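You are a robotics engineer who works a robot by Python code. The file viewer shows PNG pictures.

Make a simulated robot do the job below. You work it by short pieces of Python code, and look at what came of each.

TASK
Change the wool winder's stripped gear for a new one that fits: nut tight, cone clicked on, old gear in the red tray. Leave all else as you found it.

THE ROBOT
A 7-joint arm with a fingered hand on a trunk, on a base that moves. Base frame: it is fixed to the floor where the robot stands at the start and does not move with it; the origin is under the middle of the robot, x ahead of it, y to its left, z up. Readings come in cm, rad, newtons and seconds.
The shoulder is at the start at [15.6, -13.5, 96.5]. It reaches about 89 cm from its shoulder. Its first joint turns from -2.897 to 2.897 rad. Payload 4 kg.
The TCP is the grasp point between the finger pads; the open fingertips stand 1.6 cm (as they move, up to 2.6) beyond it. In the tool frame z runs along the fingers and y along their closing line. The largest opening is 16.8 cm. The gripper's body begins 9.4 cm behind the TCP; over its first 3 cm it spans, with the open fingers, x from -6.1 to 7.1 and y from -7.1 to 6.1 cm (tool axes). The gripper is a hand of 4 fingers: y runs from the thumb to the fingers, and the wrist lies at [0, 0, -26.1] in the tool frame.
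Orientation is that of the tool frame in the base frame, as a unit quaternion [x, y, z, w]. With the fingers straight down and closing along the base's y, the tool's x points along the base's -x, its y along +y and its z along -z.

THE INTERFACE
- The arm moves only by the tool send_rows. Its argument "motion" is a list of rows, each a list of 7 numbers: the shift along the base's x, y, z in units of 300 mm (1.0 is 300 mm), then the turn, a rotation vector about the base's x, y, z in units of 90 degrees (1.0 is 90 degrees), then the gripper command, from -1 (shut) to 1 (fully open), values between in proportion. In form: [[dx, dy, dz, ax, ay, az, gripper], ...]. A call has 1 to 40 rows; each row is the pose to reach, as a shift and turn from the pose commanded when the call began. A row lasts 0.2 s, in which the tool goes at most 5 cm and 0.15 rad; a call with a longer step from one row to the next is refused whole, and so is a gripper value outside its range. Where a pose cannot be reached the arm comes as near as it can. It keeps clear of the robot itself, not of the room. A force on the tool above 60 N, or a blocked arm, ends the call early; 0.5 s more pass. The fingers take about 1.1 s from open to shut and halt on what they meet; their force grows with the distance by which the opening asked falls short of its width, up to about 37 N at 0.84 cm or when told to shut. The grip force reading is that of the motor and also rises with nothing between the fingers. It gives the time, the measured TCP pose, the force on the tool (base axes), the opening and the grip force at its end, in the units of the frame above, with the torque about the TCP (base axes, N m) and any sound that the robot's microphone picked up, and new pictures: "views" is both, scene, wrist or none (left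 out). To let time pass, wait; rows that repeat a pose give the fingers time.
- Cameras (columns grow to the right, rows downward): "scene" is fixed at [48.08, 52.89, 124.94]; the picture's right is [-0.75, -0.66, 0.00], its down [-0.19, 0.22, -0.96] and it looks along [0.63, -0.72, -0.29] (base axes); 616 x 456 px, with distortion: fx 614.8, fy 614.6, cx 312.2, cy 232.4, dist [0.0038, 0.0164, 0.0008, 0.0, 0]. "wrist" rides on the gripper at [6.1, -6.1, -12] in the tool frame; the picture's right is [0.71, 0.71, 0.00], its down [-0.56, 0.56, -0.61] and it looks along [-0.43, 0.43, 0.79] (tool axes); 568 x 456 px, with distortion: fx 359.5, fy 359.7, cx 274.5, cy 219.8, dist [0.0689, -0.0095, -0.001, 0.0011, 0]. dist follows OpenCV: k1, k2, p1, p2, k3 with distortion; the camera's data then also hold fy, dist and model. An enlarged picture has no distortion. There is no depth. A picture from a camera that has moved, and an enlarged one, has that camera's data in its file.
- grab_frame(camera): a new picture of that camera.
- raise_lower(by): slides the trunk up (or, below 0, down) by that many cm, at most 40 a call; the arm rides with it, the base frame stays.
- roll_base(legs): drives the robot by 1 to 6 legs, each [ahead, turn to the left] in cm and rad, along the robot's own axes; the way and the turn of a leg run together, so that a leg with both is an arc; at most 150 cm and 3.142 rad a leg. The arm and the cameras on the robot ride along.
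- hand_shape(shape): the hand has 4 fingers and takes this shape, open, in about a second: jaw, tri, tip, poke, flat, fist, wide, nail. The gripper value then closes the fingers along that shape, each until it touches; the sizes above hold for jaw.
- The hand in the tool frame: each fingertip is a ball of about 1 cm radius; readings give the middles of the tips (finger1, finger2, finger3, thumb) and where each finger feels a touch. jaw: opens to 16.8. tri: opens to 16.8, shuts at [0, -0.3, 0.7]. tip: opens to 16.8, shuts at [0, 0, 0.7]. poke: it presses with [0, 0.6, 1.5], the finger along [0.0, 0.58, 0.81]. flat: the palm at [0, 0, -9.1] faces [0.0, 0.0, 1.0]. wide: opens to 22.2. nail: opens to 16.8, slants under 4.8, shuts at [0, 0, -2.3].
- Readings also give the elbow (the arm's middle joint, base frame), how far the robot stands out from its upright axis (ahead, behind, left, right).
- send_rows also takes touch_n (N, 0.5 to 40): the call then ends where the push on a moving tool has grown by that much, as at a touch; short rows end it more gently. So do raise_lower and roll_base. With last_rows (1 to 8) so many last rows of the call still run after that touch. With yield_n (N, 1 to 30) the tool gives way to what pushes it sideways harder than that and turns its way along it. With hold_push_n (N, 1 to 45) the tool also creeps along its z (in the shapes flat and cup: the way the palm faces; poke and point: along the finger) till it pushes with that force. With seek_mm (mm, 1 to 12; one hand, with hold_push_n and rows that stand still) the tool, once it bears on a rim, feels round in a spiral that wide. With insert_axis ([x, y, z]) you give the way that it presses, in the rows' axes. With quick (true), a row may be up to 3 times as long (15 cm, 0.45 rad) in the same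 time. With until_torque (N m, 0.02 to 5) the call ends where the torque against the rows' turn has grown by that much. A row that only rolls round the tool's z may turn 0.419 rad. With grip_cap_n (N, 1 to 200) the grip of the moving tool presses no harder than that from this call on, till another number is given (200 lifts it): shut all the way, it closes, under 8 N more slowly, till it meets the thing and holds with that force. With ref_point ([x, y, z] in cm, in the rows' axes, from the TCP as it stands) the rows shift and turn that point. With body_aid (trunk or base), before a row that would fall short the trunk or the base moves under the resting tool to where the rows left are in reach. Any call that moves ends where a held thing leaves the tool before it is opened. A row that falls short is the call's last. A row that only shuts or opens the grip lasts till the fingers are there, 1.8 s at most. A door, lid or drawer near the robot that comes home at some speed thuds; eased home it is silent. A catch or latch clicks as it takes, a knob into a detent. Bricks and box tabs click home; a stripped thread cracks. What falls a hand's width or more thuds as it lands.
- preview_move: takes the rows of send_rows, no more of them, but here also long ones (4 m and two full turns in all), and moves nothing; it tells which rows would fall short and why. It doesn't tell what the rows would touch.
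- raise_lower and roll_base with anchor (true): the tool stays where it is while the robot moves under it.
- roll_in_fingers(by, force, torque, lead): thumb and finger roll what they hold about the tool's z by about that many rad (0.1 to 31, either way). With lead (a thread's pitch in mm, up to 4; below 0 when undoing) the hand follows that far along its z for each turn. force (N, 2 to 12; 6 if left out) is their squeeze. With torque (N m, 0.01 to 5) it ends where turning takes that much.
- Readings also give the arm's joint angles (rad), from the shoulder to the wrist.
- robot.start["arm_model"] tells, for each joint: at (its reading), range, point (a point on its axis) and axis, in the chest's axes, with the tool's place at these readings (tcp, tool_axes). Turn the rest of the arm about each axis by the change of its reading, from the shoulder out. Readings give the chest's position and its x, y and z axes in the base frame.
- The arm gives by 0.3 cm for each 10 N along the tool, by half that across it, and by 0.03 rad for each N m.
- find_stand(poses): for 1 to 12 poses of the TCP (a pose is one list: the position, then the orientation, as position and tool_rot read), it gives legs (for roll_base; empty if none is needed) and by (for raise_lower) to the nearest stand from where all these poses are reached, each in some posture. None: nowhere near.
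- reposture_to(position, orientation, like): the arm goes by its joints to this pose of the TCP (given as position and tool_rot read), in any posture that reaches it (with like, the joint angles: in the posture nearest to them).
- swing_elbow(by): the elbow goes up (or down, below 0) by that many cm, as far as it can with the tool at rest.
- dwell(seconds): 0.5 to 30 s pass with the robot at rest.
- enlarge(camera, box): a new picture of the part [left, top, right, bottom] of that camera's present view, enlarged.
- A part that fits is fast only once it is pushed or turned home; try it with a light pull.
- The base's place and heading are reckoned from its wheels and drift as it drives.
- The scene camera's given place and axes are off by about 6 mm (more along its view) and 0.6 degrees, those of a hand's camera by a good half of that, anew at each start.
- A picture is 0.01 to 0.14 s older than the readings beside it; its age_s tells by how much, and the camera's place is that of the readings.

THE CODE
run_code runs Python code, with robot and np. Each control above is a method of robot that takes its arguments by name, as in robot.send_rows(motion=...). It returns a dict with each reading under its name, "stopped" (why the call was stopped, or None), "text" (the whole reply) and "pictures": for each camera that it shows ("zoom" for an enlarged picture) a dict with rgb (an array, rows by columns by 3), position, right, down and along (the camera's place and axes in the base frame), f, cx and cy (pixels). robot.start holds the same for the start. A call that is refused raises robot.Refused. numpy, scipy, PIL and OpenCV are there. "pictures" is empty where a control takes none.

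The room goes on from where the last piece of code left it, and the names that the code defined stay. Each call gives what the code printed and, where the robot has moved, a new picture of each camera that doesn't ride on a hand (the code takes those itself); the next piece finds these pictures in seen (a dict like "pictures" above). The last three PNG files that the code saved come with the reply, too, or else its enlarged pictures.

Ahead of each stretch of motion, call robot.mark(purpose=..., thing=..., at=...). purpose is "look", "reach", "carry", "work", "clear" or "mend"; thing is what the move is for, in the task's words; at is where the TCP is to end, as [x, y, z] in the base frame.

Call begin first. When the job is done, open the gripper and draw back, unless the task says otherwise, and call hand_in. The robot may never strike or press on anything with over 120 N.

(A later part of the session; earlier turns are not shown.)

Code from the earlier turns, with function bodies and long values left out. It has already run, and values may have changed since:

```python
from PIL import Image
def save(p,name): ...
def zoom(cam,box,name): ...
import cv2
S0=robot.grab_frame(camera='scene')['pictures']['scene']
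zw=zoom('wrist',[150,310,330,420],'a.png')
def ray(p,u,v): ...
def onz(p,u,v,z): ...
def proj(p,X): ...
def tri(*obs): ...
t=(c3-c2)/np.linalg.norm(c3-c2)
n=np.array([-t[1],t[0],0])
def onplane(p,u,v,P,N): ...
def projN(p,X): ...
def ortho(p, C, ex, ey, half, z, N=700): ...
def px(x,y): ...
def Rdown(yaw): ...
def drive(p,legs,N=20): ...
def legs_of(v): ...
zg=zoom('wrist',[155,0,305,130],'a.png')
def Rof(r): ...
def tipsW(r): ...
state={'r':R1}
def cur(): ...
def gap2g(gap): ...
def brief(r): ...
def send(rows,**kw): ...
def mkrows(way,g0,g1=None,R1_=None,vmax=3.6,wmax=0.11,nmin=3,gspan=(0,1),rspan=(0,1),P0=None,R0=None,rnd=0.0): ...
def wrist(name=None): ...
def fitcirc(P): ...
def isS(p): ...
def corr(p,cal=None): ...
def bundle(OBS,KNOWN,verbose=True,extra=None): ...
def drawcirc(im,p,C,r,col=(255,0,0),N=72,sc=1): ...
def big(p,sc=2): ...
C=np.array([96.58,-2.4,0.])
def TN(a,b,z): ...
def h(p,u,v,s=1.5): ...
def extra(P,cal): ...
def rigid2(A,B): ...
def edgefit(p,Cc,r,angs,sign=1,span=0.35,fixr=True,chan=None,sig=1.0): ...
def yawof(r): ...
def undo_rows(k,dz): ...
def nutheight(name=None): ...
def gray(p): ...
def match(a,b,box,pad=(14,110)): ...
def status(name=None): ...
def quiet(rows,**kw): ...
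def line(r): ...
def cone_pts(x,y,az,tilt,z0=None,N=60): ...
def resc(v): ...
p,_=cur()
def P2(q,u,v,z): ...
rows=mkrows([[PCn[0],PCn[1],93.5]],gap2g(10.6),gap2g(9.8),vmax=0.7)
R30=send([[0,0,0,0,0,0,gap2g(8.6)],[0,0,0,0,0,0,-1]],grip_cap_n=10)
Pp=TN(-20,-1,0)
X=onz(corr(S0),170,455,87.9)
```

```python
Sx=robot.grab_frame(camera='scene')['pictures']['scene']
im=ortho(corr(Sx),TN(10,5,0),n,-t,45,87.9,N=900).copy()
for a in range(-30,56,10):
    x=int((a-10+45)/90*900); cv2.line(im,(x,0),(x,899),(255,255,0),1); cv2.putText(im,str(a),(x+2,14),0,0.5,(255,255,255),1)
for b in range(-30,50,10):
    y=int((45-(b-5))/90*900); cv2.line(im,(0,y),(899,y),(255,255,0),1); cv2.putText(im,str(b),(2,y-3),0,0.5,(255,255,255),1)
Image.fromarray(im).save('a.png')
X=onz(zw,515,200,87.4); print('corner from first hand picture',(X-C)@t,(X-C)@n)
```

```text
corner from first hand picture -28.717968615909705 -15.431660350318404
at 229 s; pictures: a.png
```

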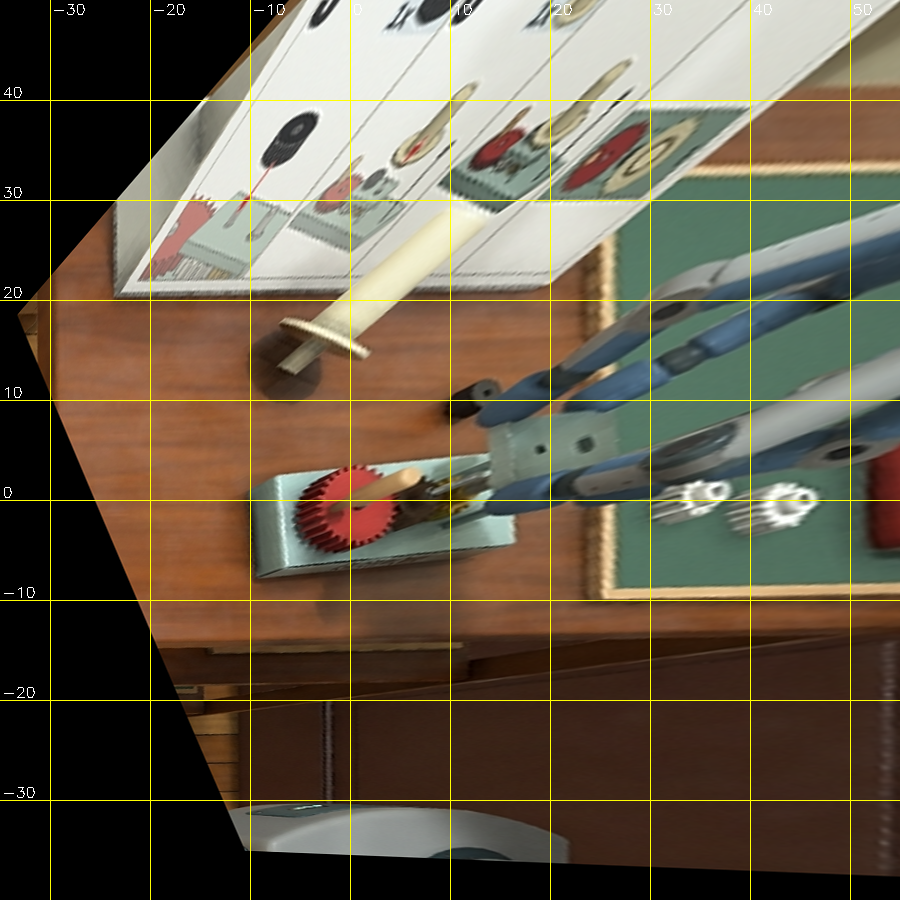

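```python
Pp=TN(-19,-1,0); print(Pp)
robot.mark(purpose='carry',thing='cover plate',at=[Pp[0],Pp[1],89.5])
p,_=cur()
rows=mkrows([[p[0],p[1],99.5],[Pp[0],Pp[1],99.5],[Pp[0],Pp[1],90.7]],-1,vmax=2.8,rnd=2.2)
pv=robot.preview_move(motion=[[float(x) for x in w] for w in rows])['text']; print(pv)
assert 'every row' in pv
R32=send(rows)
R33=send([[0,0,-d/30,0,0,0,-1] for d in np.arange(0.25,1.7,0.15)],touch_n=2.5)
zw33=zoom('wrist',[190,85,370,285],'c.png'); print(tipsW(R33))
zs33=zoom('scene',[180,360,320,456],'b.png')
```

```text
[89.59 15.3   0.  ]
every row is in reach
fingertips at the last pose, as now bent (base frame): [[91.2, 19.4, 90.1], [93.9, 13.5, 90.1], [88.0, 10.7, 90.1], [85.2, 16.8, 90.1]]
{'stopped': None, 'time_s': 232.4, 'position': [89.62, 15.05, 90.69], 'tool_rot': [0.821, 0.571, -0.001, -0.002], 'wrist_force': [0.5, 0.4, -0.5], 'ft_torque': [0.0, -0.01, -0.01], 'finger_gap': 7.64, 'finger_force': 10.0}
   fingertips: [[4.45, -0.01, 0.62], [0.08, 4.66, 0.62], [-4.76, 0.06, 0.67], [0.0, -4.61, 0.65]] | touch: [[4.19, -0.52, 0.62], [-0.49, 4.2, 0.56], [-4.21, 0.51, 0.68], [0.52, -4.15, 0.69]] | joint angles: [0.768, -1.812, 1.138, 0.428, 0.946, 1.588, 0.785] | joints allow a turn about the tool's z of: [2.618, -4.538]
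{'stopped': "stopped in row 8: the force on the tool changed by as much as was asked; the commanded pose now lies on the row's line, as far along as the tool got", 'time_s': 234.6, 'position': [89.62, 15.19, 89.82], 'tool_rot': [0.821, 0.571, -0.001, -0.002], 'wrist_force': [0.0, -0.5, -1.4], 'ft_torque': [-0.02, -0.01, 0.03], 'finger_gap': 7.65, 'finger_force': 9.4}
   fingertips: [[4.64, -0.05, 0.62], [0.08, 4.66, 0.62], [-4.76, 0.06, 0.67], [0.0, -4.61, 0.65]] | touch: [[4.09, -0.52, 0.6], [-0.37, 4.07, 0.57], [-4.17, 0.57, 0.57], [0.52, -4.26, 0.69]] | joint angles: [0.782, -1.826, 1.173, 0.393, 0.951, 1.587, 0.78] | joints allow a turn about the tool's z of: [2.618, -4.538] | stopped in row 8: the force on the tool changed by as much as was asked; the commanded pose now lies on the row's line, as far along as the tool got
[[91.19 19.56 89.2 ]
 [94.01 13.64 89.18]
 [88.02 10.71 89.15]
 [85.3  16.8  89.19]]
at 235 s; pictures: scene, c.png, b.png
```

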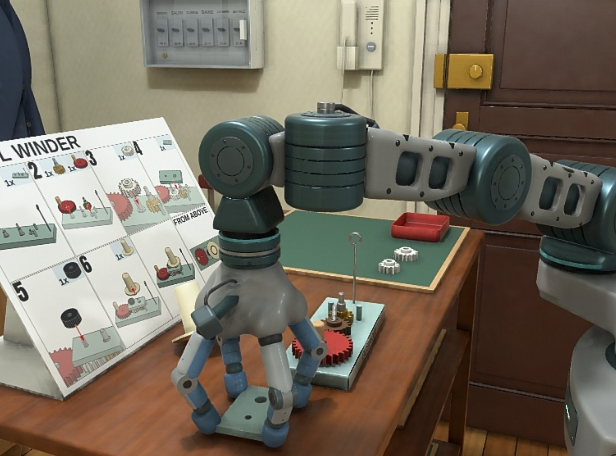

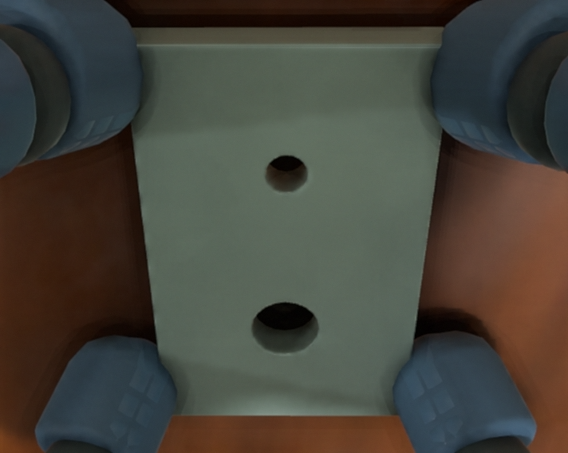

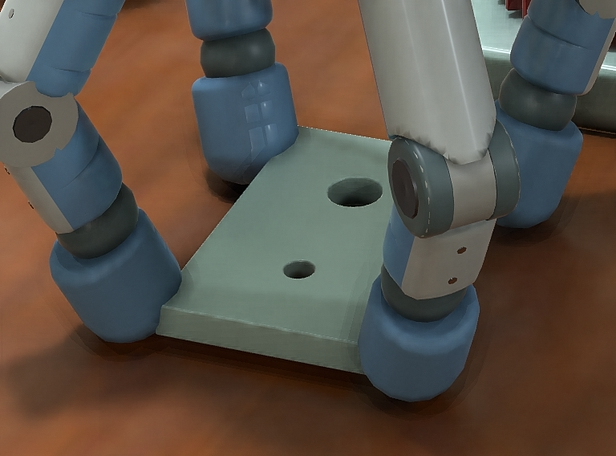

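```python
robot.mark(purpose='clear',thing='cover plate',at=[89.6,15.2,100])
R34=send([[0,0,0,0,0,0,gap2g(8.4)],[0,0,0,0,0,0,gap2g(10)]])
PLATE_SET=dict(pos=np.array(R34['position']),R=Rof(R34))
zw34=zoom('wrist',[190,85,370,285],'c.png')
STUD=np.array([93.85,-2.83,94.12]); RG=Rdown(5)
robot.mark(purpose='reach',thing='stripped gear',at=[STUD[0],STUD[1],91.8])
p,_=cur()
rows=mkrows([[p[0],p[1],104],[STUD[0],STUD[1],104]],gap2g(10),1.0,R1_=RG,vmax=3.2,rnd=3.5,rspan=(0.4,1),gspan=(0.4,1))
R35=send(rows)
r=robot.hand_shape(shape='tip'); state['r']=r; R35=r; brief(r)
W35=wrist('a.png')
zw35=zoom('wrist',[200,10,360,190],'b.png'); Image.fromarray(big(zw35)).save('b.png')
```

```text
{'stopped': None, 'time_s': 236.4, 'position': [89.58, 15.17, 89.78], 'tool_rot': [0.821, 0.571, -0.001, -0.002], 'wrist_force': [0.3, 0.6, 0.3], 'ft_torque': [0.01, -0.01, -0.01], 'finger_gap': 9.77, 'finger_force': 0.1}
   mean force: [-0.13, 0.07, -0.12] | fingertips: [[5.81, -0.04, 0.54], [0.07, 5.89, 0.55], [-5.85, 0.0, 0.62], [-0.01, -5.96, 0.6]] | joint angles: [0.785, -1.829, 1.176, 0.389, 0.953, 1.588, 0.78] | joints allow a turn about the tool's z of: [2.618, -4.538]
{'stopped': None, 'time_s': 239.5, 'position': [93.83, -2.83, 104.01], 'tool_rot': [0.677, 0.736, 0.0, 0.0], 'wrist_force': [0.3, 0.2, 0.9], 'ft_torque': [-0.01, 0.01, -0.03], 'finger_gap': 16.7, 'finger_force': 0.1}
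   fingertips: [[9.3, 0.0, 0.71], [-0.07, 9.36, 0.74], [-9.27, 0.04, 0.67], [0.0, -9.37, 0.62]] | joint angles: [1.168, -1.932, 0.508, 1.063, 0.661, 1.58, 0.354] | joints allow a turn about the tool's z of: [3.316, -5.061]
{'stopped': None, 'time_s': 240.4, 'position': [93.83, -2.85, 104.01], 'tool_rot': [0.677, 0.736, 0.0, 0.0], 'wrist_force': [0.2, -0.6, 0.4], 'ft_torque': [0.03, 0.04, -0.01], 'finger_gap': 16.7, 'finger_force': 0.1}
   fingertips: [[12.02, 0.02, -0.91], [-0.07, 9.36, 0.74], [-12.05, -0.02, -1.01], [0.0, -9.37, 0.62]] | joint angles: [1.166, -1.93, 0.506, 1.065, 0.663, 1.58, 0.354]
at 240 s; pictures: scene, c.png, a.png, b.png
```

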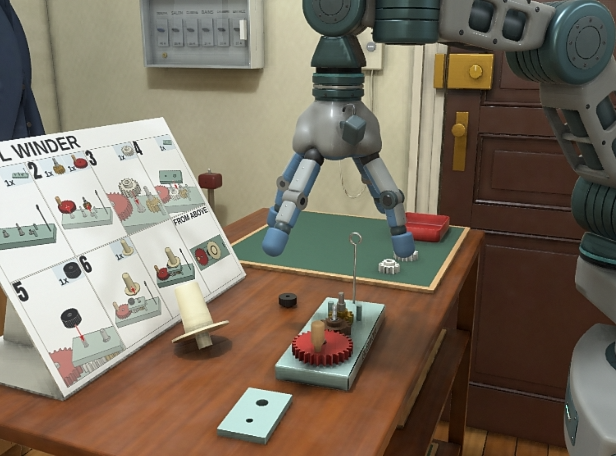

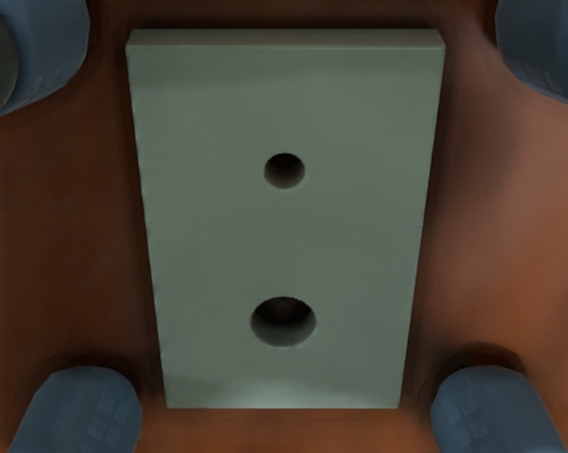

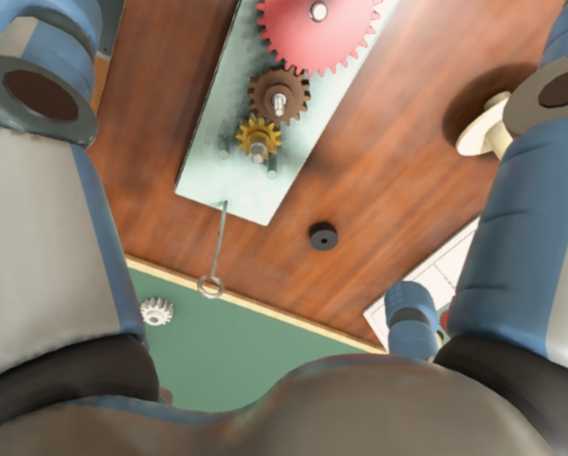

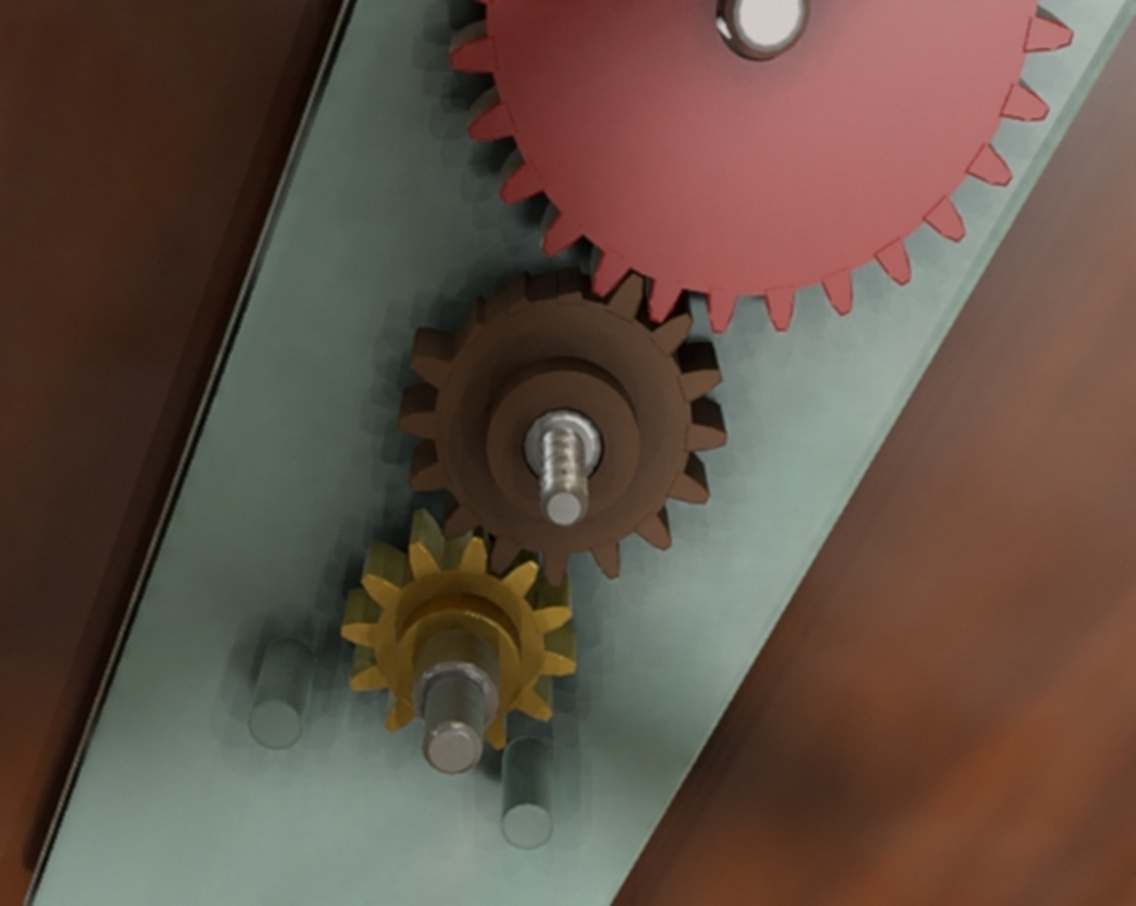

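```python
zs35=zoom('scene',[305,290,375,342],'c.png'); Image.fromarray(big(zs35)).save('c.png')
def gearfit(P,name):
    c,rr,sd=fitcirc(P); a=np.unwrap([np.arctan2(p[1]-c[1],p[0]-c[0]) for p in P]); st=np.polyfit(np.arange(len(a)),a,1)
    N=360/abs(np.degrees(st[0])); print(name,'centre',c,'OD %.2f'%(2*rr),'sd %.3f'%sd,'teeth %.1f'%N,'phase %.1f'%(np.degrees(np.angle(np.exp(1j*round(N)*a).mean()))/round(N)))
q=corr(zw35); ZG=91.42
gearfit([P2(q,u,v,ZG) for u,v in [(720,377),(726,438),(707,498),(667,547),(614,577),(556,585),(496,571),(447,536),(411,484),(398,423),(411,363)]],'old')
gearfit([P2(q,u,v,ZG) for u,v in [(416,543),(479,538),(536,564),(570,613),(575,669),(549,719)]],'pinion')
gearfit([P2(q,u,v,ZG) for u,v in [(1072,36),(1047,114),(1008,181),(960,238),(904,282),(843,312),(783,330),(718,332),(656,321),(597,293),(545,251),(502,197),(470,132),(451,61)]],'red')
q=corr(zg)
gearfit([onz(q,u,v,90.0) for u,v in [(261,128),(243,161),(215,183),(181,191),(144,184),(111,163),(86,131),(73,91),(74,50)]],'big spare')
gearfit([onz(q,u,v,90.0) for u,v in [(454,329),(462,360),(454,391),(430,414),(399,424),(368,419),(341,399),(324,370),(324,338),(340,308),(369,289),(403,287),(433,302)]],'small spare')
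print('bores',np.linalg.norm(onz(q,139,95,90.6)-onz(q,187,95,90.6)),np.linalg.norm(onz(q,371,365,90.6)-onz(q,412,365,90.6)))
q=corr(zw35); print('old bore',np.linalg.norm(P2(q,524,447,92.05)-P2(q,604,447,92.05)),'hub',np.linalg.norm(P2(q,487,447,92.05)-P2(q,641,447,92.05)),'stud',P2(q,564,508,94.12),'hub centre',P2(q,564,447,92.05))
```

```text
old centre [93.85 -2.8 ] OD 4.36 sd 0.008 teeth 16.1 phase 1.8
pinion centre [95.3  -5.98] OD 3.41 sd 0.007 teeth 12.1 phase 8.8
red centre [91.57  2.16] OD 7.38 sd 0.010 teeth 28.0 phase 6.2
big spare centre [106.21 -38.12] OD 4.42 sd 0.013 teeth 15.9 phase -2.9
small spare centre [104.44 -30.25] OD 3.65 sd 0.021 teeth 13.0 phase 13.0
bores 1.0951449326003768 1.0572594730899896
old bore 1.0455553225689775 hub 2.0126939960282493 stud [93.83 -2.8  94.12] hub centre [93.85 -2.79 92.05]
at 240 s; pictures: c.png
```

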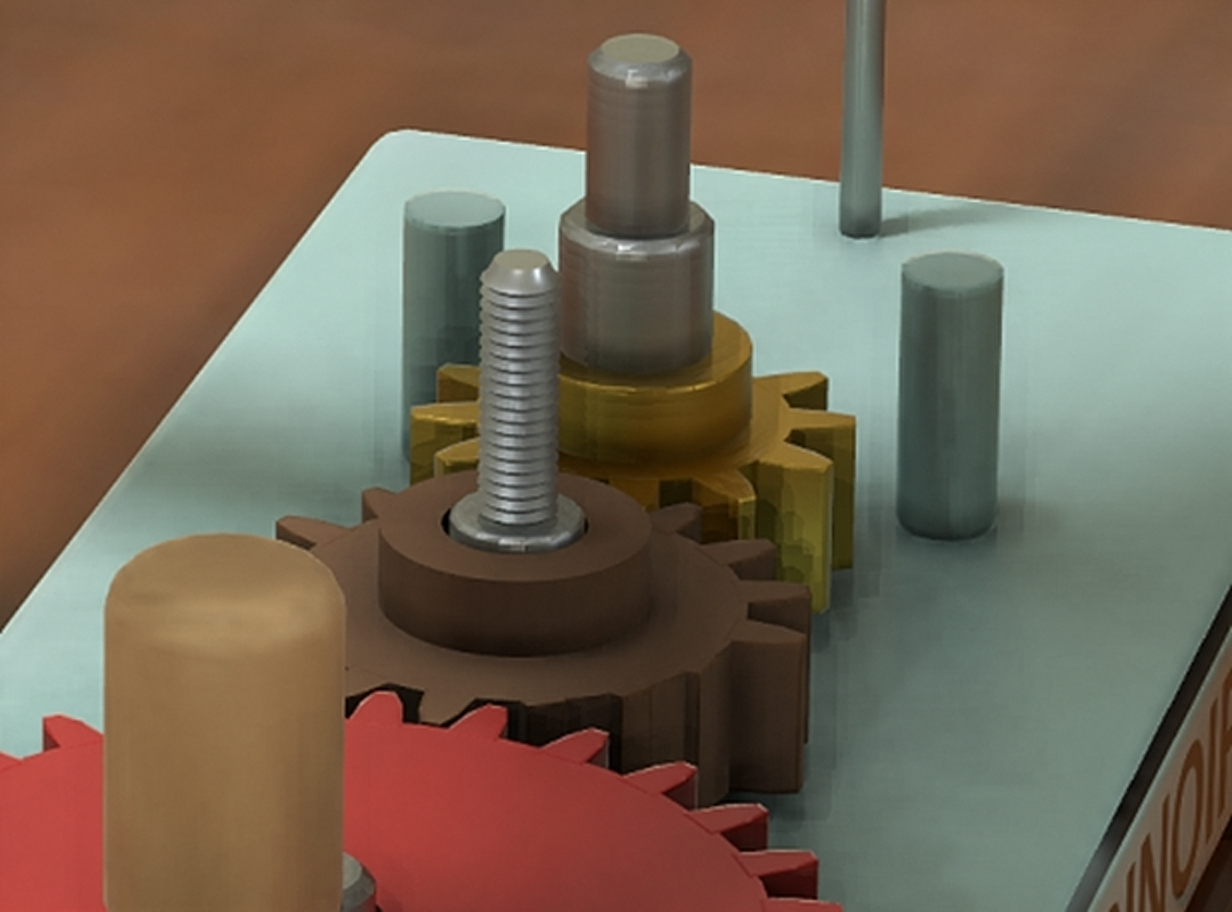

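```python
STUD=np.array([93.85,-2.81,94.12]); RG=Rdown(2)
rows=mkrows([[STUD[0],STUD[1],93.8]],1.0,gap2g(5.9),vmax=2.0,R1_=RG,gspan=(0,0.8))
pv=robot.preview_move(motion=[[float(x) for x in w] for w in rows])['text']; print(pv)
R36=send(rows)
W36=wrist('a.png')
zw36=zoom('wrist',[190,70,370,270],'b.png'); Image.fromarray(big(zw36)).save('b.png')
zs36=zoom('scene',[270,260,400,390],'c.png')
print(tipsW(R36))
```

```text
every row is in reach
fingertips at the last pose, as now bent (base frame): [[93.4, 9.2, 94.6], [103.3, -2.5, 93.0], [94.3, -14.9, 94.7], [84.6, -3.2, 93.1]]
{'stopped': None, 'time_s': 243.1, 'position': [94.01, -2.97, 93.7], 'tool_rot': [0.694, 0.72, 0.0, 0.001], 'wrist_force': [-0.9, -0.6, 0.5], 'ft_torque': [0.01, 0.0, 0.01], 'finger_gap': 5.96, 'finger_force': 0.1}
   fingertips: [[12.37, -0.03, -1.29], [0.01, 3.96, 0.59], [-12.42, -0.04, -1.34], [-0.01, -3.92, 0.63]] | joint angles: [1.588, -2.311, 0.998, 0.574, 1.03, 1.578, -0.01] | joints allow a turn about the tool's z of: [3.316, -2.967]
[[ 93.52   9.39  94.97]
 [ 97.97  -2.82  93.12]
 [ 94.42 -15.38  95.06]
 [ 90.09  -3.12  93.06]]
at 243 s; pictures: scene, a.png, b.png, c.png
```

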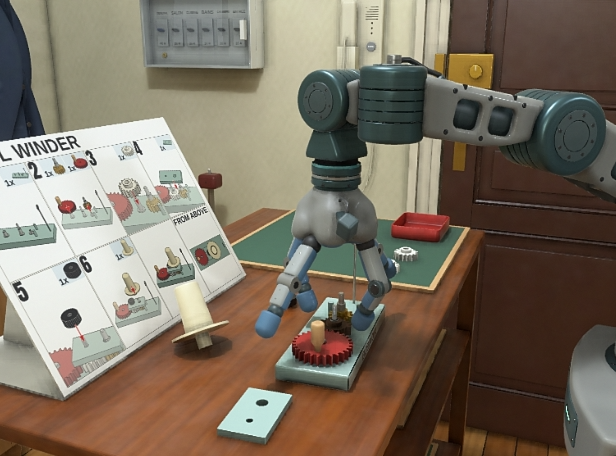

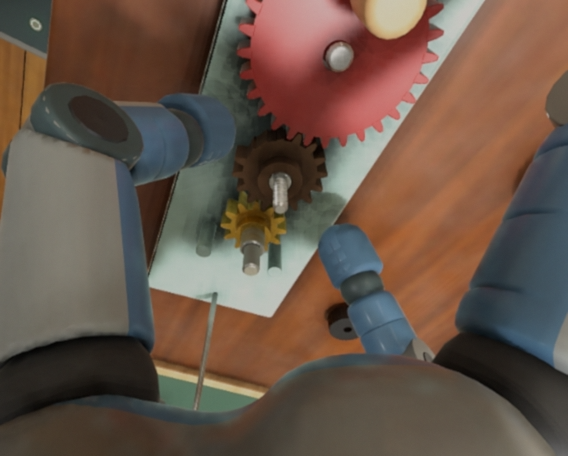

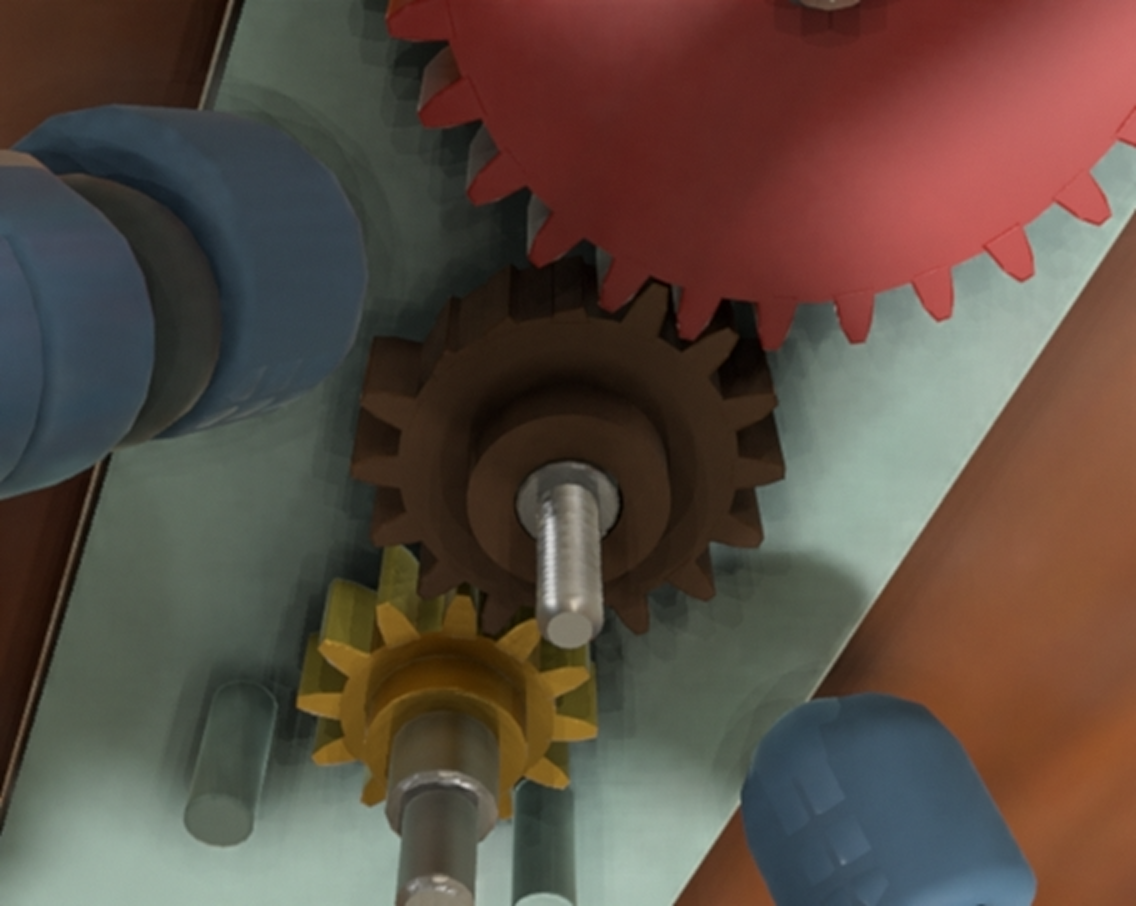

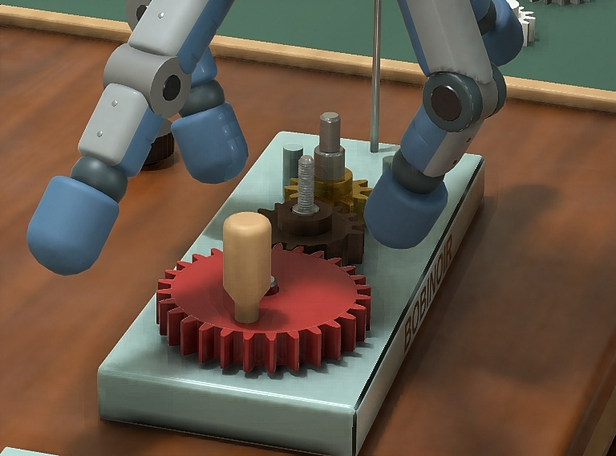

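```python
q=corr(zw36); a=P2(q,569,630,94.12); b=P2(q,568,502,92.05); print(a,b,a-R36['position'])
print('handle',tri((corr(zs36),247,222),(corr(W36),394,12)))
d=(a+b)/2-np.array(R36['position'])
dz=91.9-R36['position'][2]
R37=send([[d[0]*min(1,2*s)/30,d[1]*min(1,2*s)/30,dz*s/30,0,0,0,gap2g(5.6)] for s in (0.25,0.55,0.8,1)],touch_n=4)
zw37=zoom('wrist',[190,90,370,290],'b.png')
print(tipsW(R37))
if not R37['stopped']:
    R38=send([[0,0,0,0,0,0,gap2g(3.5)]],grip_cap_n=8)
    zw38=zoom('wrist',[190,90,370,290],'a.png')
    zs38=zoom('scene',[280,275,400,375],'c.png')
```

```text
[93.98 -2.8  94.12] [93.97 -2.78 92.05] [-0.03  0.17  0.42]
handle (array([90.88,  3.96, 94.72]), [0.08, 0.08])
{'stopped': None, 'time_s': 244.4, 'position': [93.82, -2.71, 91.9], 'tool_rot': [0.694, 0.72, 0.001, 0.001], 'wrist_force': [0.6, -0.2, -0.4], 'ft_torque': [0.03, 0.0, 0.01], 'finger_gap': 5.57, 'finger_force': 0.1}
   fingertips: [[12.37, -0.03, -1.29], [0.02, 3.67, 0.6], [-12.42, -0.04, -1.34], [-0.02, -3.65, 0.8]] | joint angles: [1.602, -2.332, 1.087, 0.487, 1.129, 1.578, -0.103] | joints allow a turn about the tool's z of: [3.316, -2.793]
[[ 93.33   9.65  93.19]
 [ 97.49  -2.56  91.31]
 [ 94.23 -15.12  93.24]
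 [ 90.18  -2.86  91.09]]
{'stopped': None, 'time_s': 245.7, 'position': [93.93, -2.74, 91.84], 'tool_rot': [0.694, 0.72, 0.0, 0.001], 'wrist_force': [2.4, 0.2, 0.0], 'ft_torque': [-0.02, 0.03, -0.02], 'finger_gap': 3.74, 'finger_force': 8.0}
   mean force: [0.84, 0.05, -0.02] | fingertips: [[11.09, -0.02, -0.29], [-0.07, 2.7, 0.58], [-11.23, 0.0, -0.33], [0.0, -2.63, 0.6]] | touch: [-, [-0.29, 2.02, 0.64], -, [0.11, -1.89, 0.6]] | joint angles: [1.599, -2.328, 1.086, 0.489, 1.127, 1.578, -0.099] | joints allow a turn about the tool's z of: [3.316, -2.793]
at 246 s; pictures: scene, b.png, a.png, c.png
```

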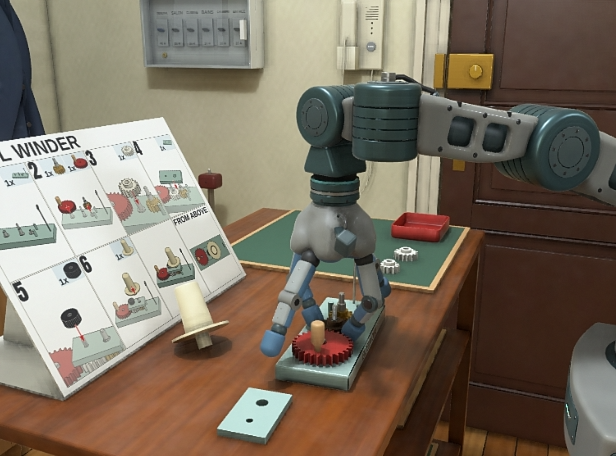

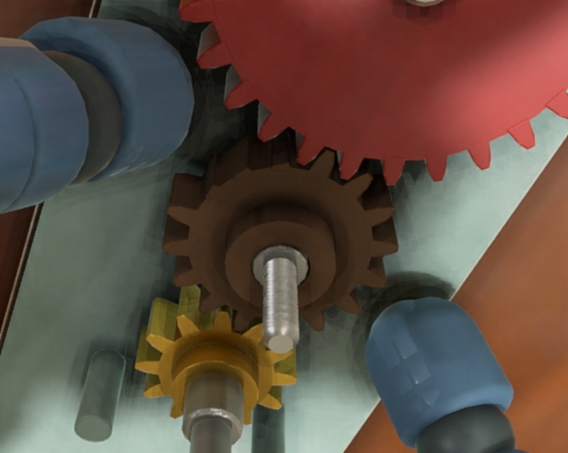

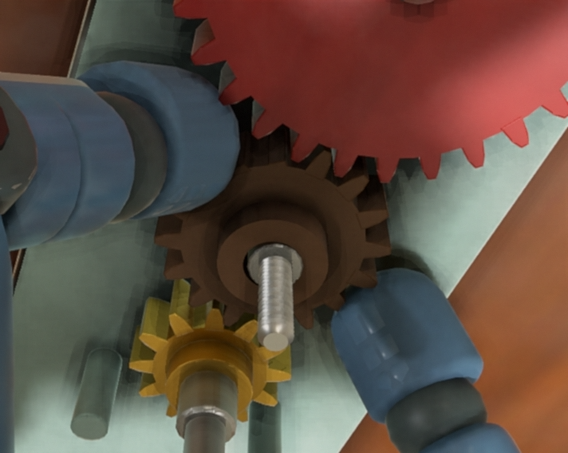

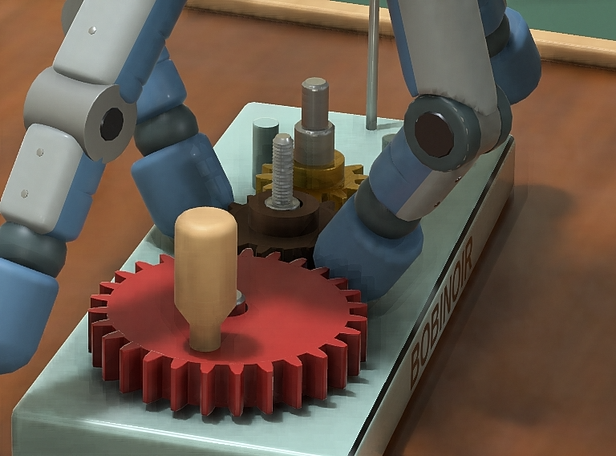

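```python
GG=gap2g(2.4)
robot.mark(purpose='carry',thing='stripped gear',at=[93.9,-2.8,97])
R39=send([[0,0,d/30,0,0,0,GG] for d in (0.3,0.7,1.2,1.7,2.2,2.7,3.2,3.7,4.2,4.7,5.1)],touch_n=5)
zw39=zoom('wrist',[190,50,370,290],'a.png')
zs39=zoom('scene',[290,260,390,360],'c.png')
```

```text
{'stopped': None, 'time_s': 248.4, 'position': [93.83, -2.6, 96.92], 'tool_rot': [0.694, 0.72, 0.0, 0.001], 'wrist_force': [-0.8, 0.4, 1.0], 'ft_torque': [0.0, 0.04, 0.01], 'finger_gap': 3.69, 'finger_force': 7.8}
   fingertips: [[9.77, 0.02, 0.43], [0.05, 2.6, 0.59], [-9.71, -0.01, 0.5], [0.0, -2.63, 0.6]] | touch: [-, [-0.21, 1.91, 0.59], -, [0.03, -1.82, 0.65]] | joint angles: [1.431, -2.194, 0.871, 0.703, 1.084, 1.578, -0.023] | joints allow a turn about the tool's z of: [3.316, -5.236]
at 248 s; pictures: scene, a.png, c.png
```

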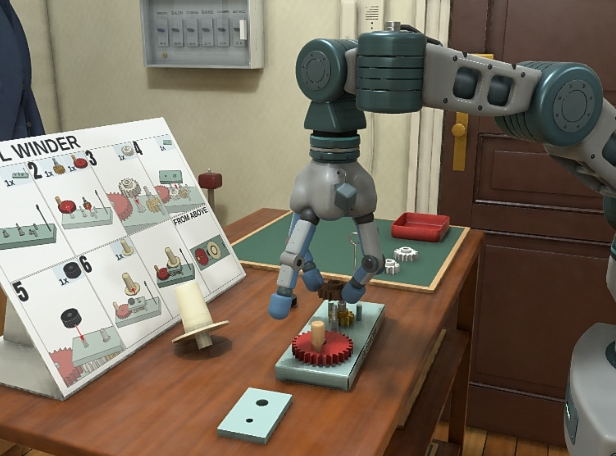

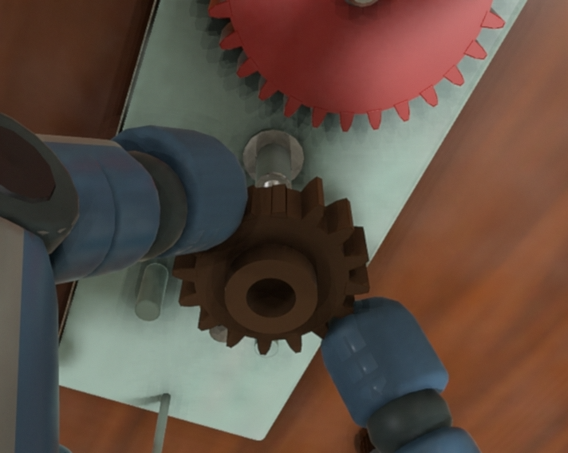

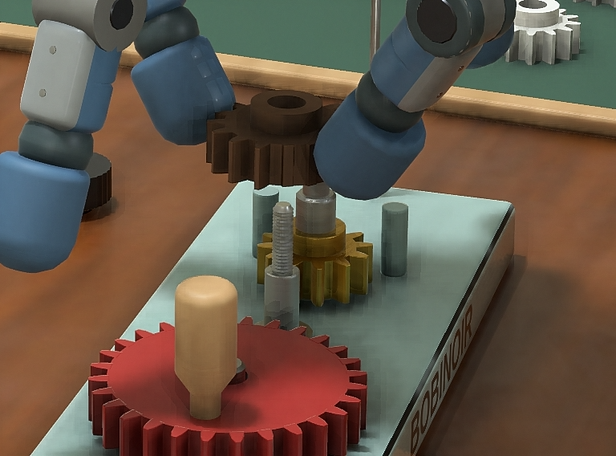

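```python
zt_=zoom('scene',[375,200,475,274],'a.png'); Image.fromarray(big(zt_)).save('a.png')
```

```text
at 248 s; pictures: a.png
```

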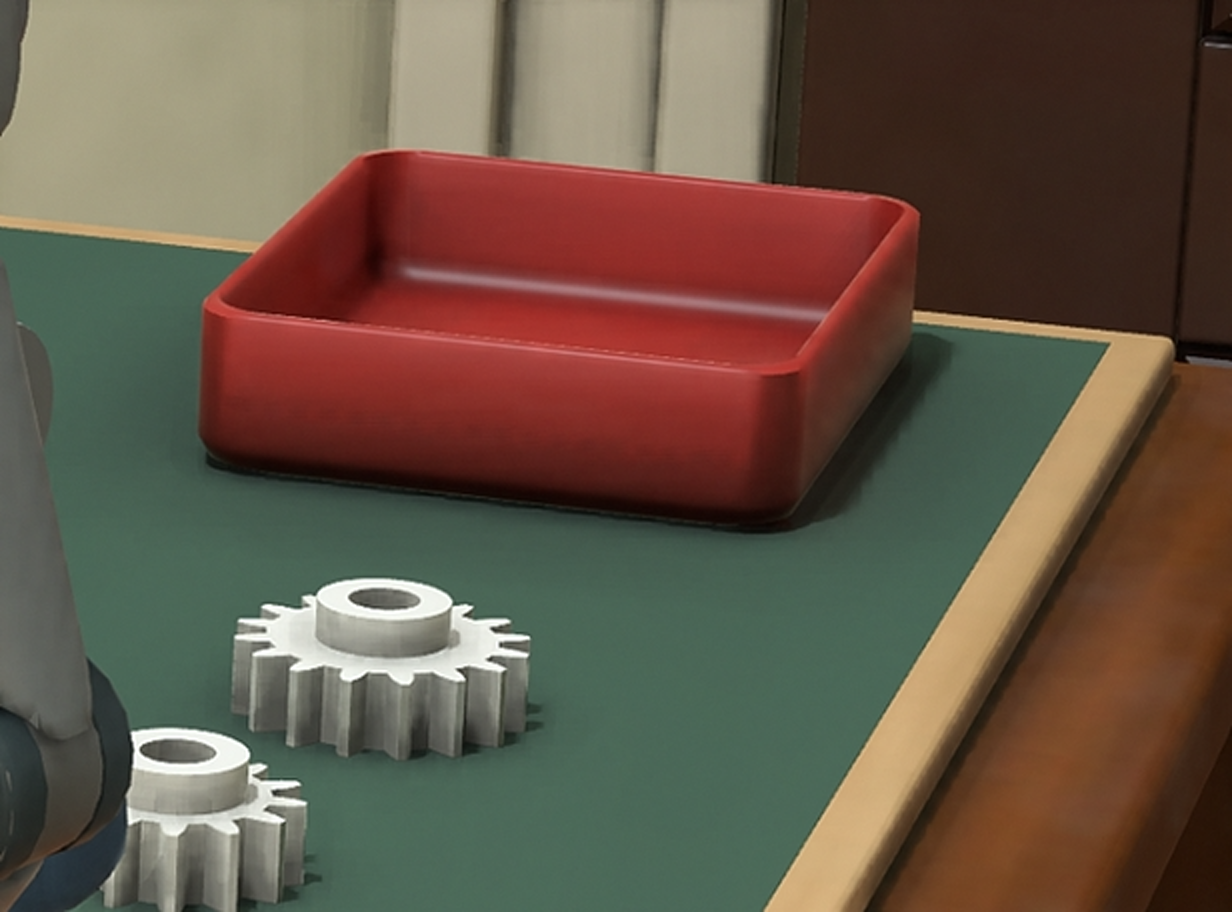

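```python
q=corr(zt_)
for zm in (88.5,88.7):
    fb=P2(q,500,500,zm); rim=onplane(q,500/2,343/2,fb,t); zr=rim[2]
    cs=np.array([P2(q,u,v,zr) for u,v in ((195,311),(800,379),(925,198),(372,147))])
    print(zm,zr,cs.mean(0),[(round((c-C)@t,1),round((c-C)@n,1)) for c in cs], P2(q,384,598,zm+1.85))
TR=cs.mean(0)
p,_=cur()
rows=mkrows([[p[0],p[1],104.5],[TR[0],TR[1],104.5],[TR[0],TR[1],96]],GG,R1_=Rdown(-15),vmax=3.8,rnd=3.5,rspan=(0.25,0.9))
print(len(rows),robot.preview_move(motion=[[float(x) for x in w] for w in rows])['text'])
print(robot.preview_move(motion=[[float(x) for x in w] for w in rows]+[[float(x) for x in np.array(rows[-1])+[0,0,-5.5/30,0,0,0,0]]])['text'])
```

```text
88.5 91.1535159917488 [113.58 -55.17  91.15] [(np.float64(49.4), np.float64(4.2)), (np.float64(49.2), np.float64(-5.8)), (np.float64(61.7), np.float64(-5.4)), (np.float64(61.5), np.float64(4.4))] [106.58 -38.8   90.35]
88.7 91.33868910742822 [113.22 -54.57  91.34] [(np.float64(48.8), np.float64(4.1)), (np.float64(48.6), np.float64(-6.0)), (np.float64(60.9), np.float64(-5.6)), (np.float64(60.7), np.float64(4.3))] [106.24 -38.26  90.55]
24 every row is in reach
fingertips at the last pose, as now bent (base frame): [[115.8, -45.1, 95.6], [115.8, -55.3, 95.5], [110.7, -64.0, 95.6], [110.7, -53.9, 95.5]]
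every row is in reach
fingertips at the last pose, as now bent (base frame): [[115.8, -45.1, 90.1], [115.8, -55.3, 90.0], [110.7, -64.0, 90.1], [110.7, -53.9, 90.0]]
at 248 s; pictures: scene
```

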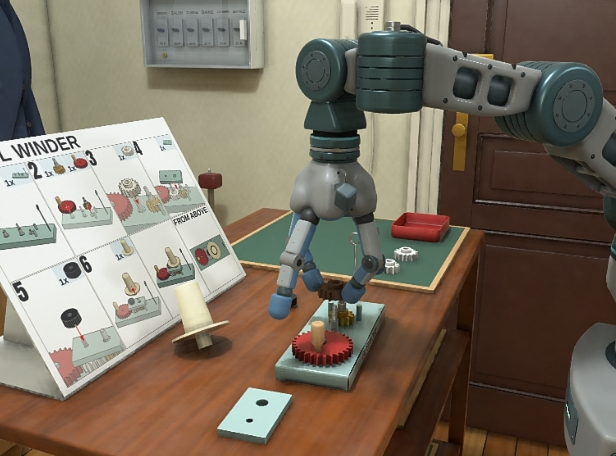

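```python
robot.mark(purpose='carry',thing='stripped gear',at=[TR[0],TR[1],90.7])
rows=mkrows([[p[0],p[1],104.8],[TR[0],TR[1],104.0],[TR[0],TR[1],94.5]],GG,R1_=Rdown(-21),vmax=3.8,rnd=3.0,rspan=(0.25,0.9))
R40=send(rows)
W40=wrist('a.png')
q=corr(W40)
```

```text
{'stopped': None, 'time_s': 254.4, 'position': [113.21, -54.64, 94.48], 'tool_rot': [0.823, 0.568, -0.001, -0.001], 'wrist_force': [1.4, -0.1, 0.5], 'ft_torque': [-0.01, 0.03, 0.02], 'finger_gap': 3.71, 'finger_force': 7.5}
   fingertips: [[9.77, 0.02, 0.43], [0.0, 2.55, 0.57], [-9.71, -0.01, 0.5], [-0.01, -2.68, 0.46]] | touch: [-, [-0.12, 2.0, 0.5], -, [0.07, -1.97, 0.5]] | joint angles: [1.62, -1.127, 0.958, 0.632, 0.595, 1.562, -0.387] | joints allow a turn about the tool's z of: [4.189, -4.189]
at 254 s; pictures: scene, a.png
```

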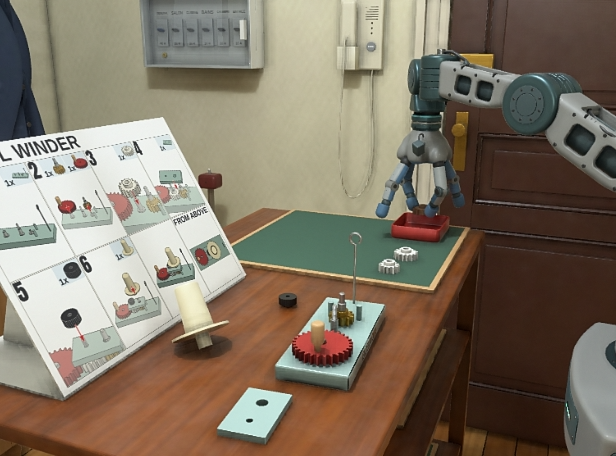

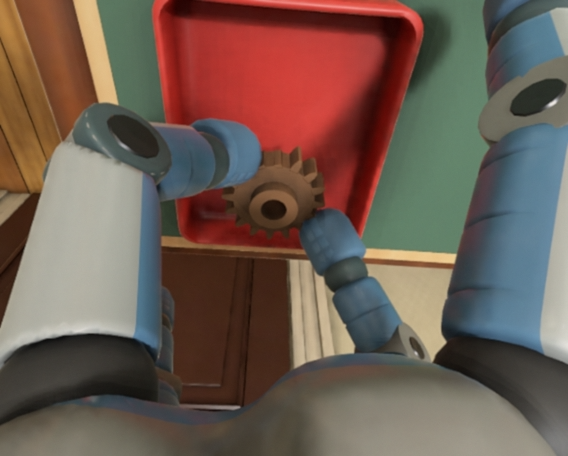

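```python
cs=np.array([onz(q,u,v,91.3) for u,v in ((151,-12),(428,12),(358,252),(177,243))]); print(cs.mean(0),[(round((c-C)@t,1),round((c-C)@n,1)) for c in cs])
d=cs.mean(0)-np.array(R40['position']); d[2]=0; print(d)
if np.linalg.norm(d)<1.5:
    rows=[[d[0]*min(1,k/3)/30,d[1]*min(1,k/3)/30,-z/30,0,0,0,GG] for k,z in enumerate((0.5,1.0,1.5,2.0,2.5,2.9,3.2,3.4,3.6,3.75,3.9,4.05,4.2),1)]
    R41=send(rows,touch_n=2.5)
    W41=wrist('a.png'); print(tipsW(R41))
    zs41=zoom('scene',[360,180,480,268],'b.png')
```

```text
[112.89 -54.28  91.3 ] [(np.float64(48.5), np.float64(-6.1)), (np.float64(48.3), np.float64(3.9)), (np.float64(60.2), np.float64(4.2)), (np.float64(60.5), np.float64(-6.1))]
[-0.32  0.36  0.  ]
{'stopped': "stopped in row 12: the force on the tool changed by as much as was asked; the commanded pose now lies on the row's line, as far along as the tool got", 'time_s': 257.4, 'position': [112.9, -54.1, 90.95], 'tool_rot': [0.823, 0.568, -0.001, -0.001], 'wrist_force': [0.1, 0.0, 0.2], 'ft_torque': [-0.02, -0.01, 0.0], 'finger_gap': 3.71, 'finger_force': 8.4}
   fingertips: [[9.77, 0.02, 0.43], [0.0, 2.55, 0.57], [-9.71, -0.01, 0.5], [-0.01, -2.68, 0.46]] | touch: [-, [-0.15, 2.03, 0.66], -, [-0.04, -1.91, 0.57]] | joint angles: [1.745, -1.281, 1.108, 0.482, 0.634, 1.562, -0.4] | joints allow a turn about the tool's z of: [4.189, -4.363] | stopped in row 12: the force on the tool changed by as much as was asked; the commanded pose now lies on the row's line, as far along as the tool got
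[[116.38 -44.97  90.51]
 [115.28 -55.    90.37]
 [109.44 -63.17  90.45]
 [110.39 -53.16  90.5 ]]
at 257 s; pictures: scene, a.png, b.png
```

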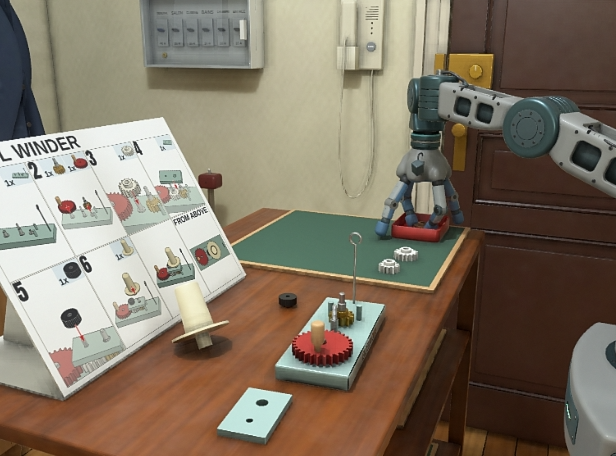

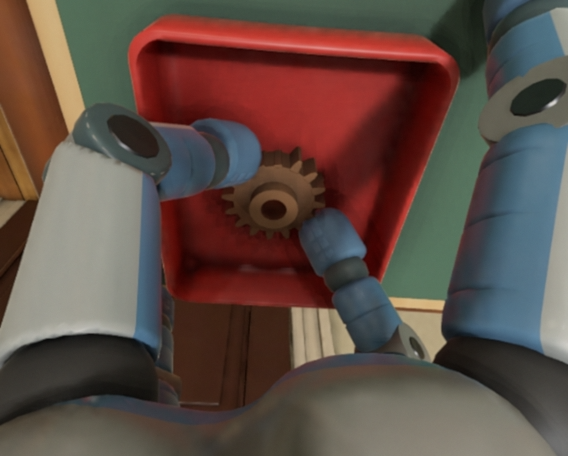

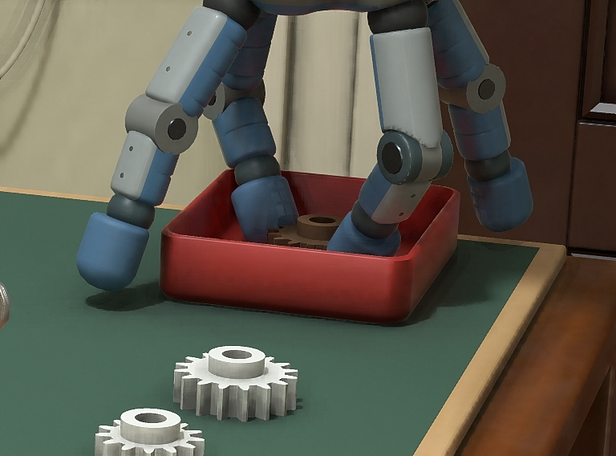

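```python
robot.mark(purpose='clear',thing='stripped gear',at=[112.9,-54.2,97])
R42=send([[0,0,0,0,0,0,gap2g(5.2)]])
NG=np.array([106.21,-38.13,90.0])
robot.mark(purpose='reach',thing='new gear',at=[NG[0],NG[1],90.5])
p,_=cur()
rows=mkrows([[p[0],p[1],97],[NG[0],NG[1],97],[NG[0],NG[1],94.5]],gap2g(5.2),gap2g(6.5),R1_=Rdown(-25),vmax=3.0,rnd=2.0,rspan=(0.3,0.9),gspan=(0.25,0.7))
R43=send(rows)
W43=wrist('a.png')
zw43=zoom('wrist',[210,70,350,230],'b.png'); Image.fromarray(big(zw43)).save('b.png')
zs43=zoom('scene',[310,288,374,336],'c.png'); Image.fromarray(big(zs43)).save('c.png')
```

```text
{'stopped': None, 'time_s': 258.7, 'position': [112.9, -54.12, 91.0], 'tool_rot': [0.823, 0.568, -0.001, -0.001], 'wrist_force': [0.0, 1.1, 1.5], 'ft_torque': [-0.04, -0.03, 0.02], 'finger_gap': 5.49, 'finger_force': 7.8}
   mean force: [-0.4, -0.12, 0.85] | fingertips: [[12.36, -0.04, -1.15], [-0.02, 3.77, 0.57], [-12.3, 0.03, -1.17], [-0.02, -3.5, 0.59]] | touch: [-, [0.11, 3.94, 1.73], -, [0.05, -3.67, 1.83]] | joint angles: [1.745, -1.281, 1.107, 0.482, 0.632, 1.562, -0.4] | joints allow a turn about the tool's z of: [4.189, -4.363]
{'stopped': 'stopped in row 2: the held thing left the tool; the commanded pose is now the measured one', 'time_s': 259.5, 'position': [112.98, -54.2, 90.99], 'tool_rot': [0.823, 0.568, -0.001, -0.001], 'wrist_force': [-1.0, -0.2, 0.1], 'ft_torque': [0.01, 0.02, 0.03], 'finger_gap': 5.18, 'finger_force': 0.0}
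   fingertips: [[12.41, -0.04, -1.28], [-0.01, 3.5, 0.61], [-12.43, -0.01, -1.29], [0.08, -3.45, 0.76]] | touch: [-, -, -, [0.09, -3.73, 1.69]] | joint angles: [1.744, -1.279, 1.105, 0.487, 0.632, 1.562, -0.398] | joints allow a turn about the tool's z of: [4.189, -4.363] | stopped in row 2: the held thing left the tool; the commanded pose is now the measured one
at 260 s; pictures: scene, a.png, b.png, c.png
```

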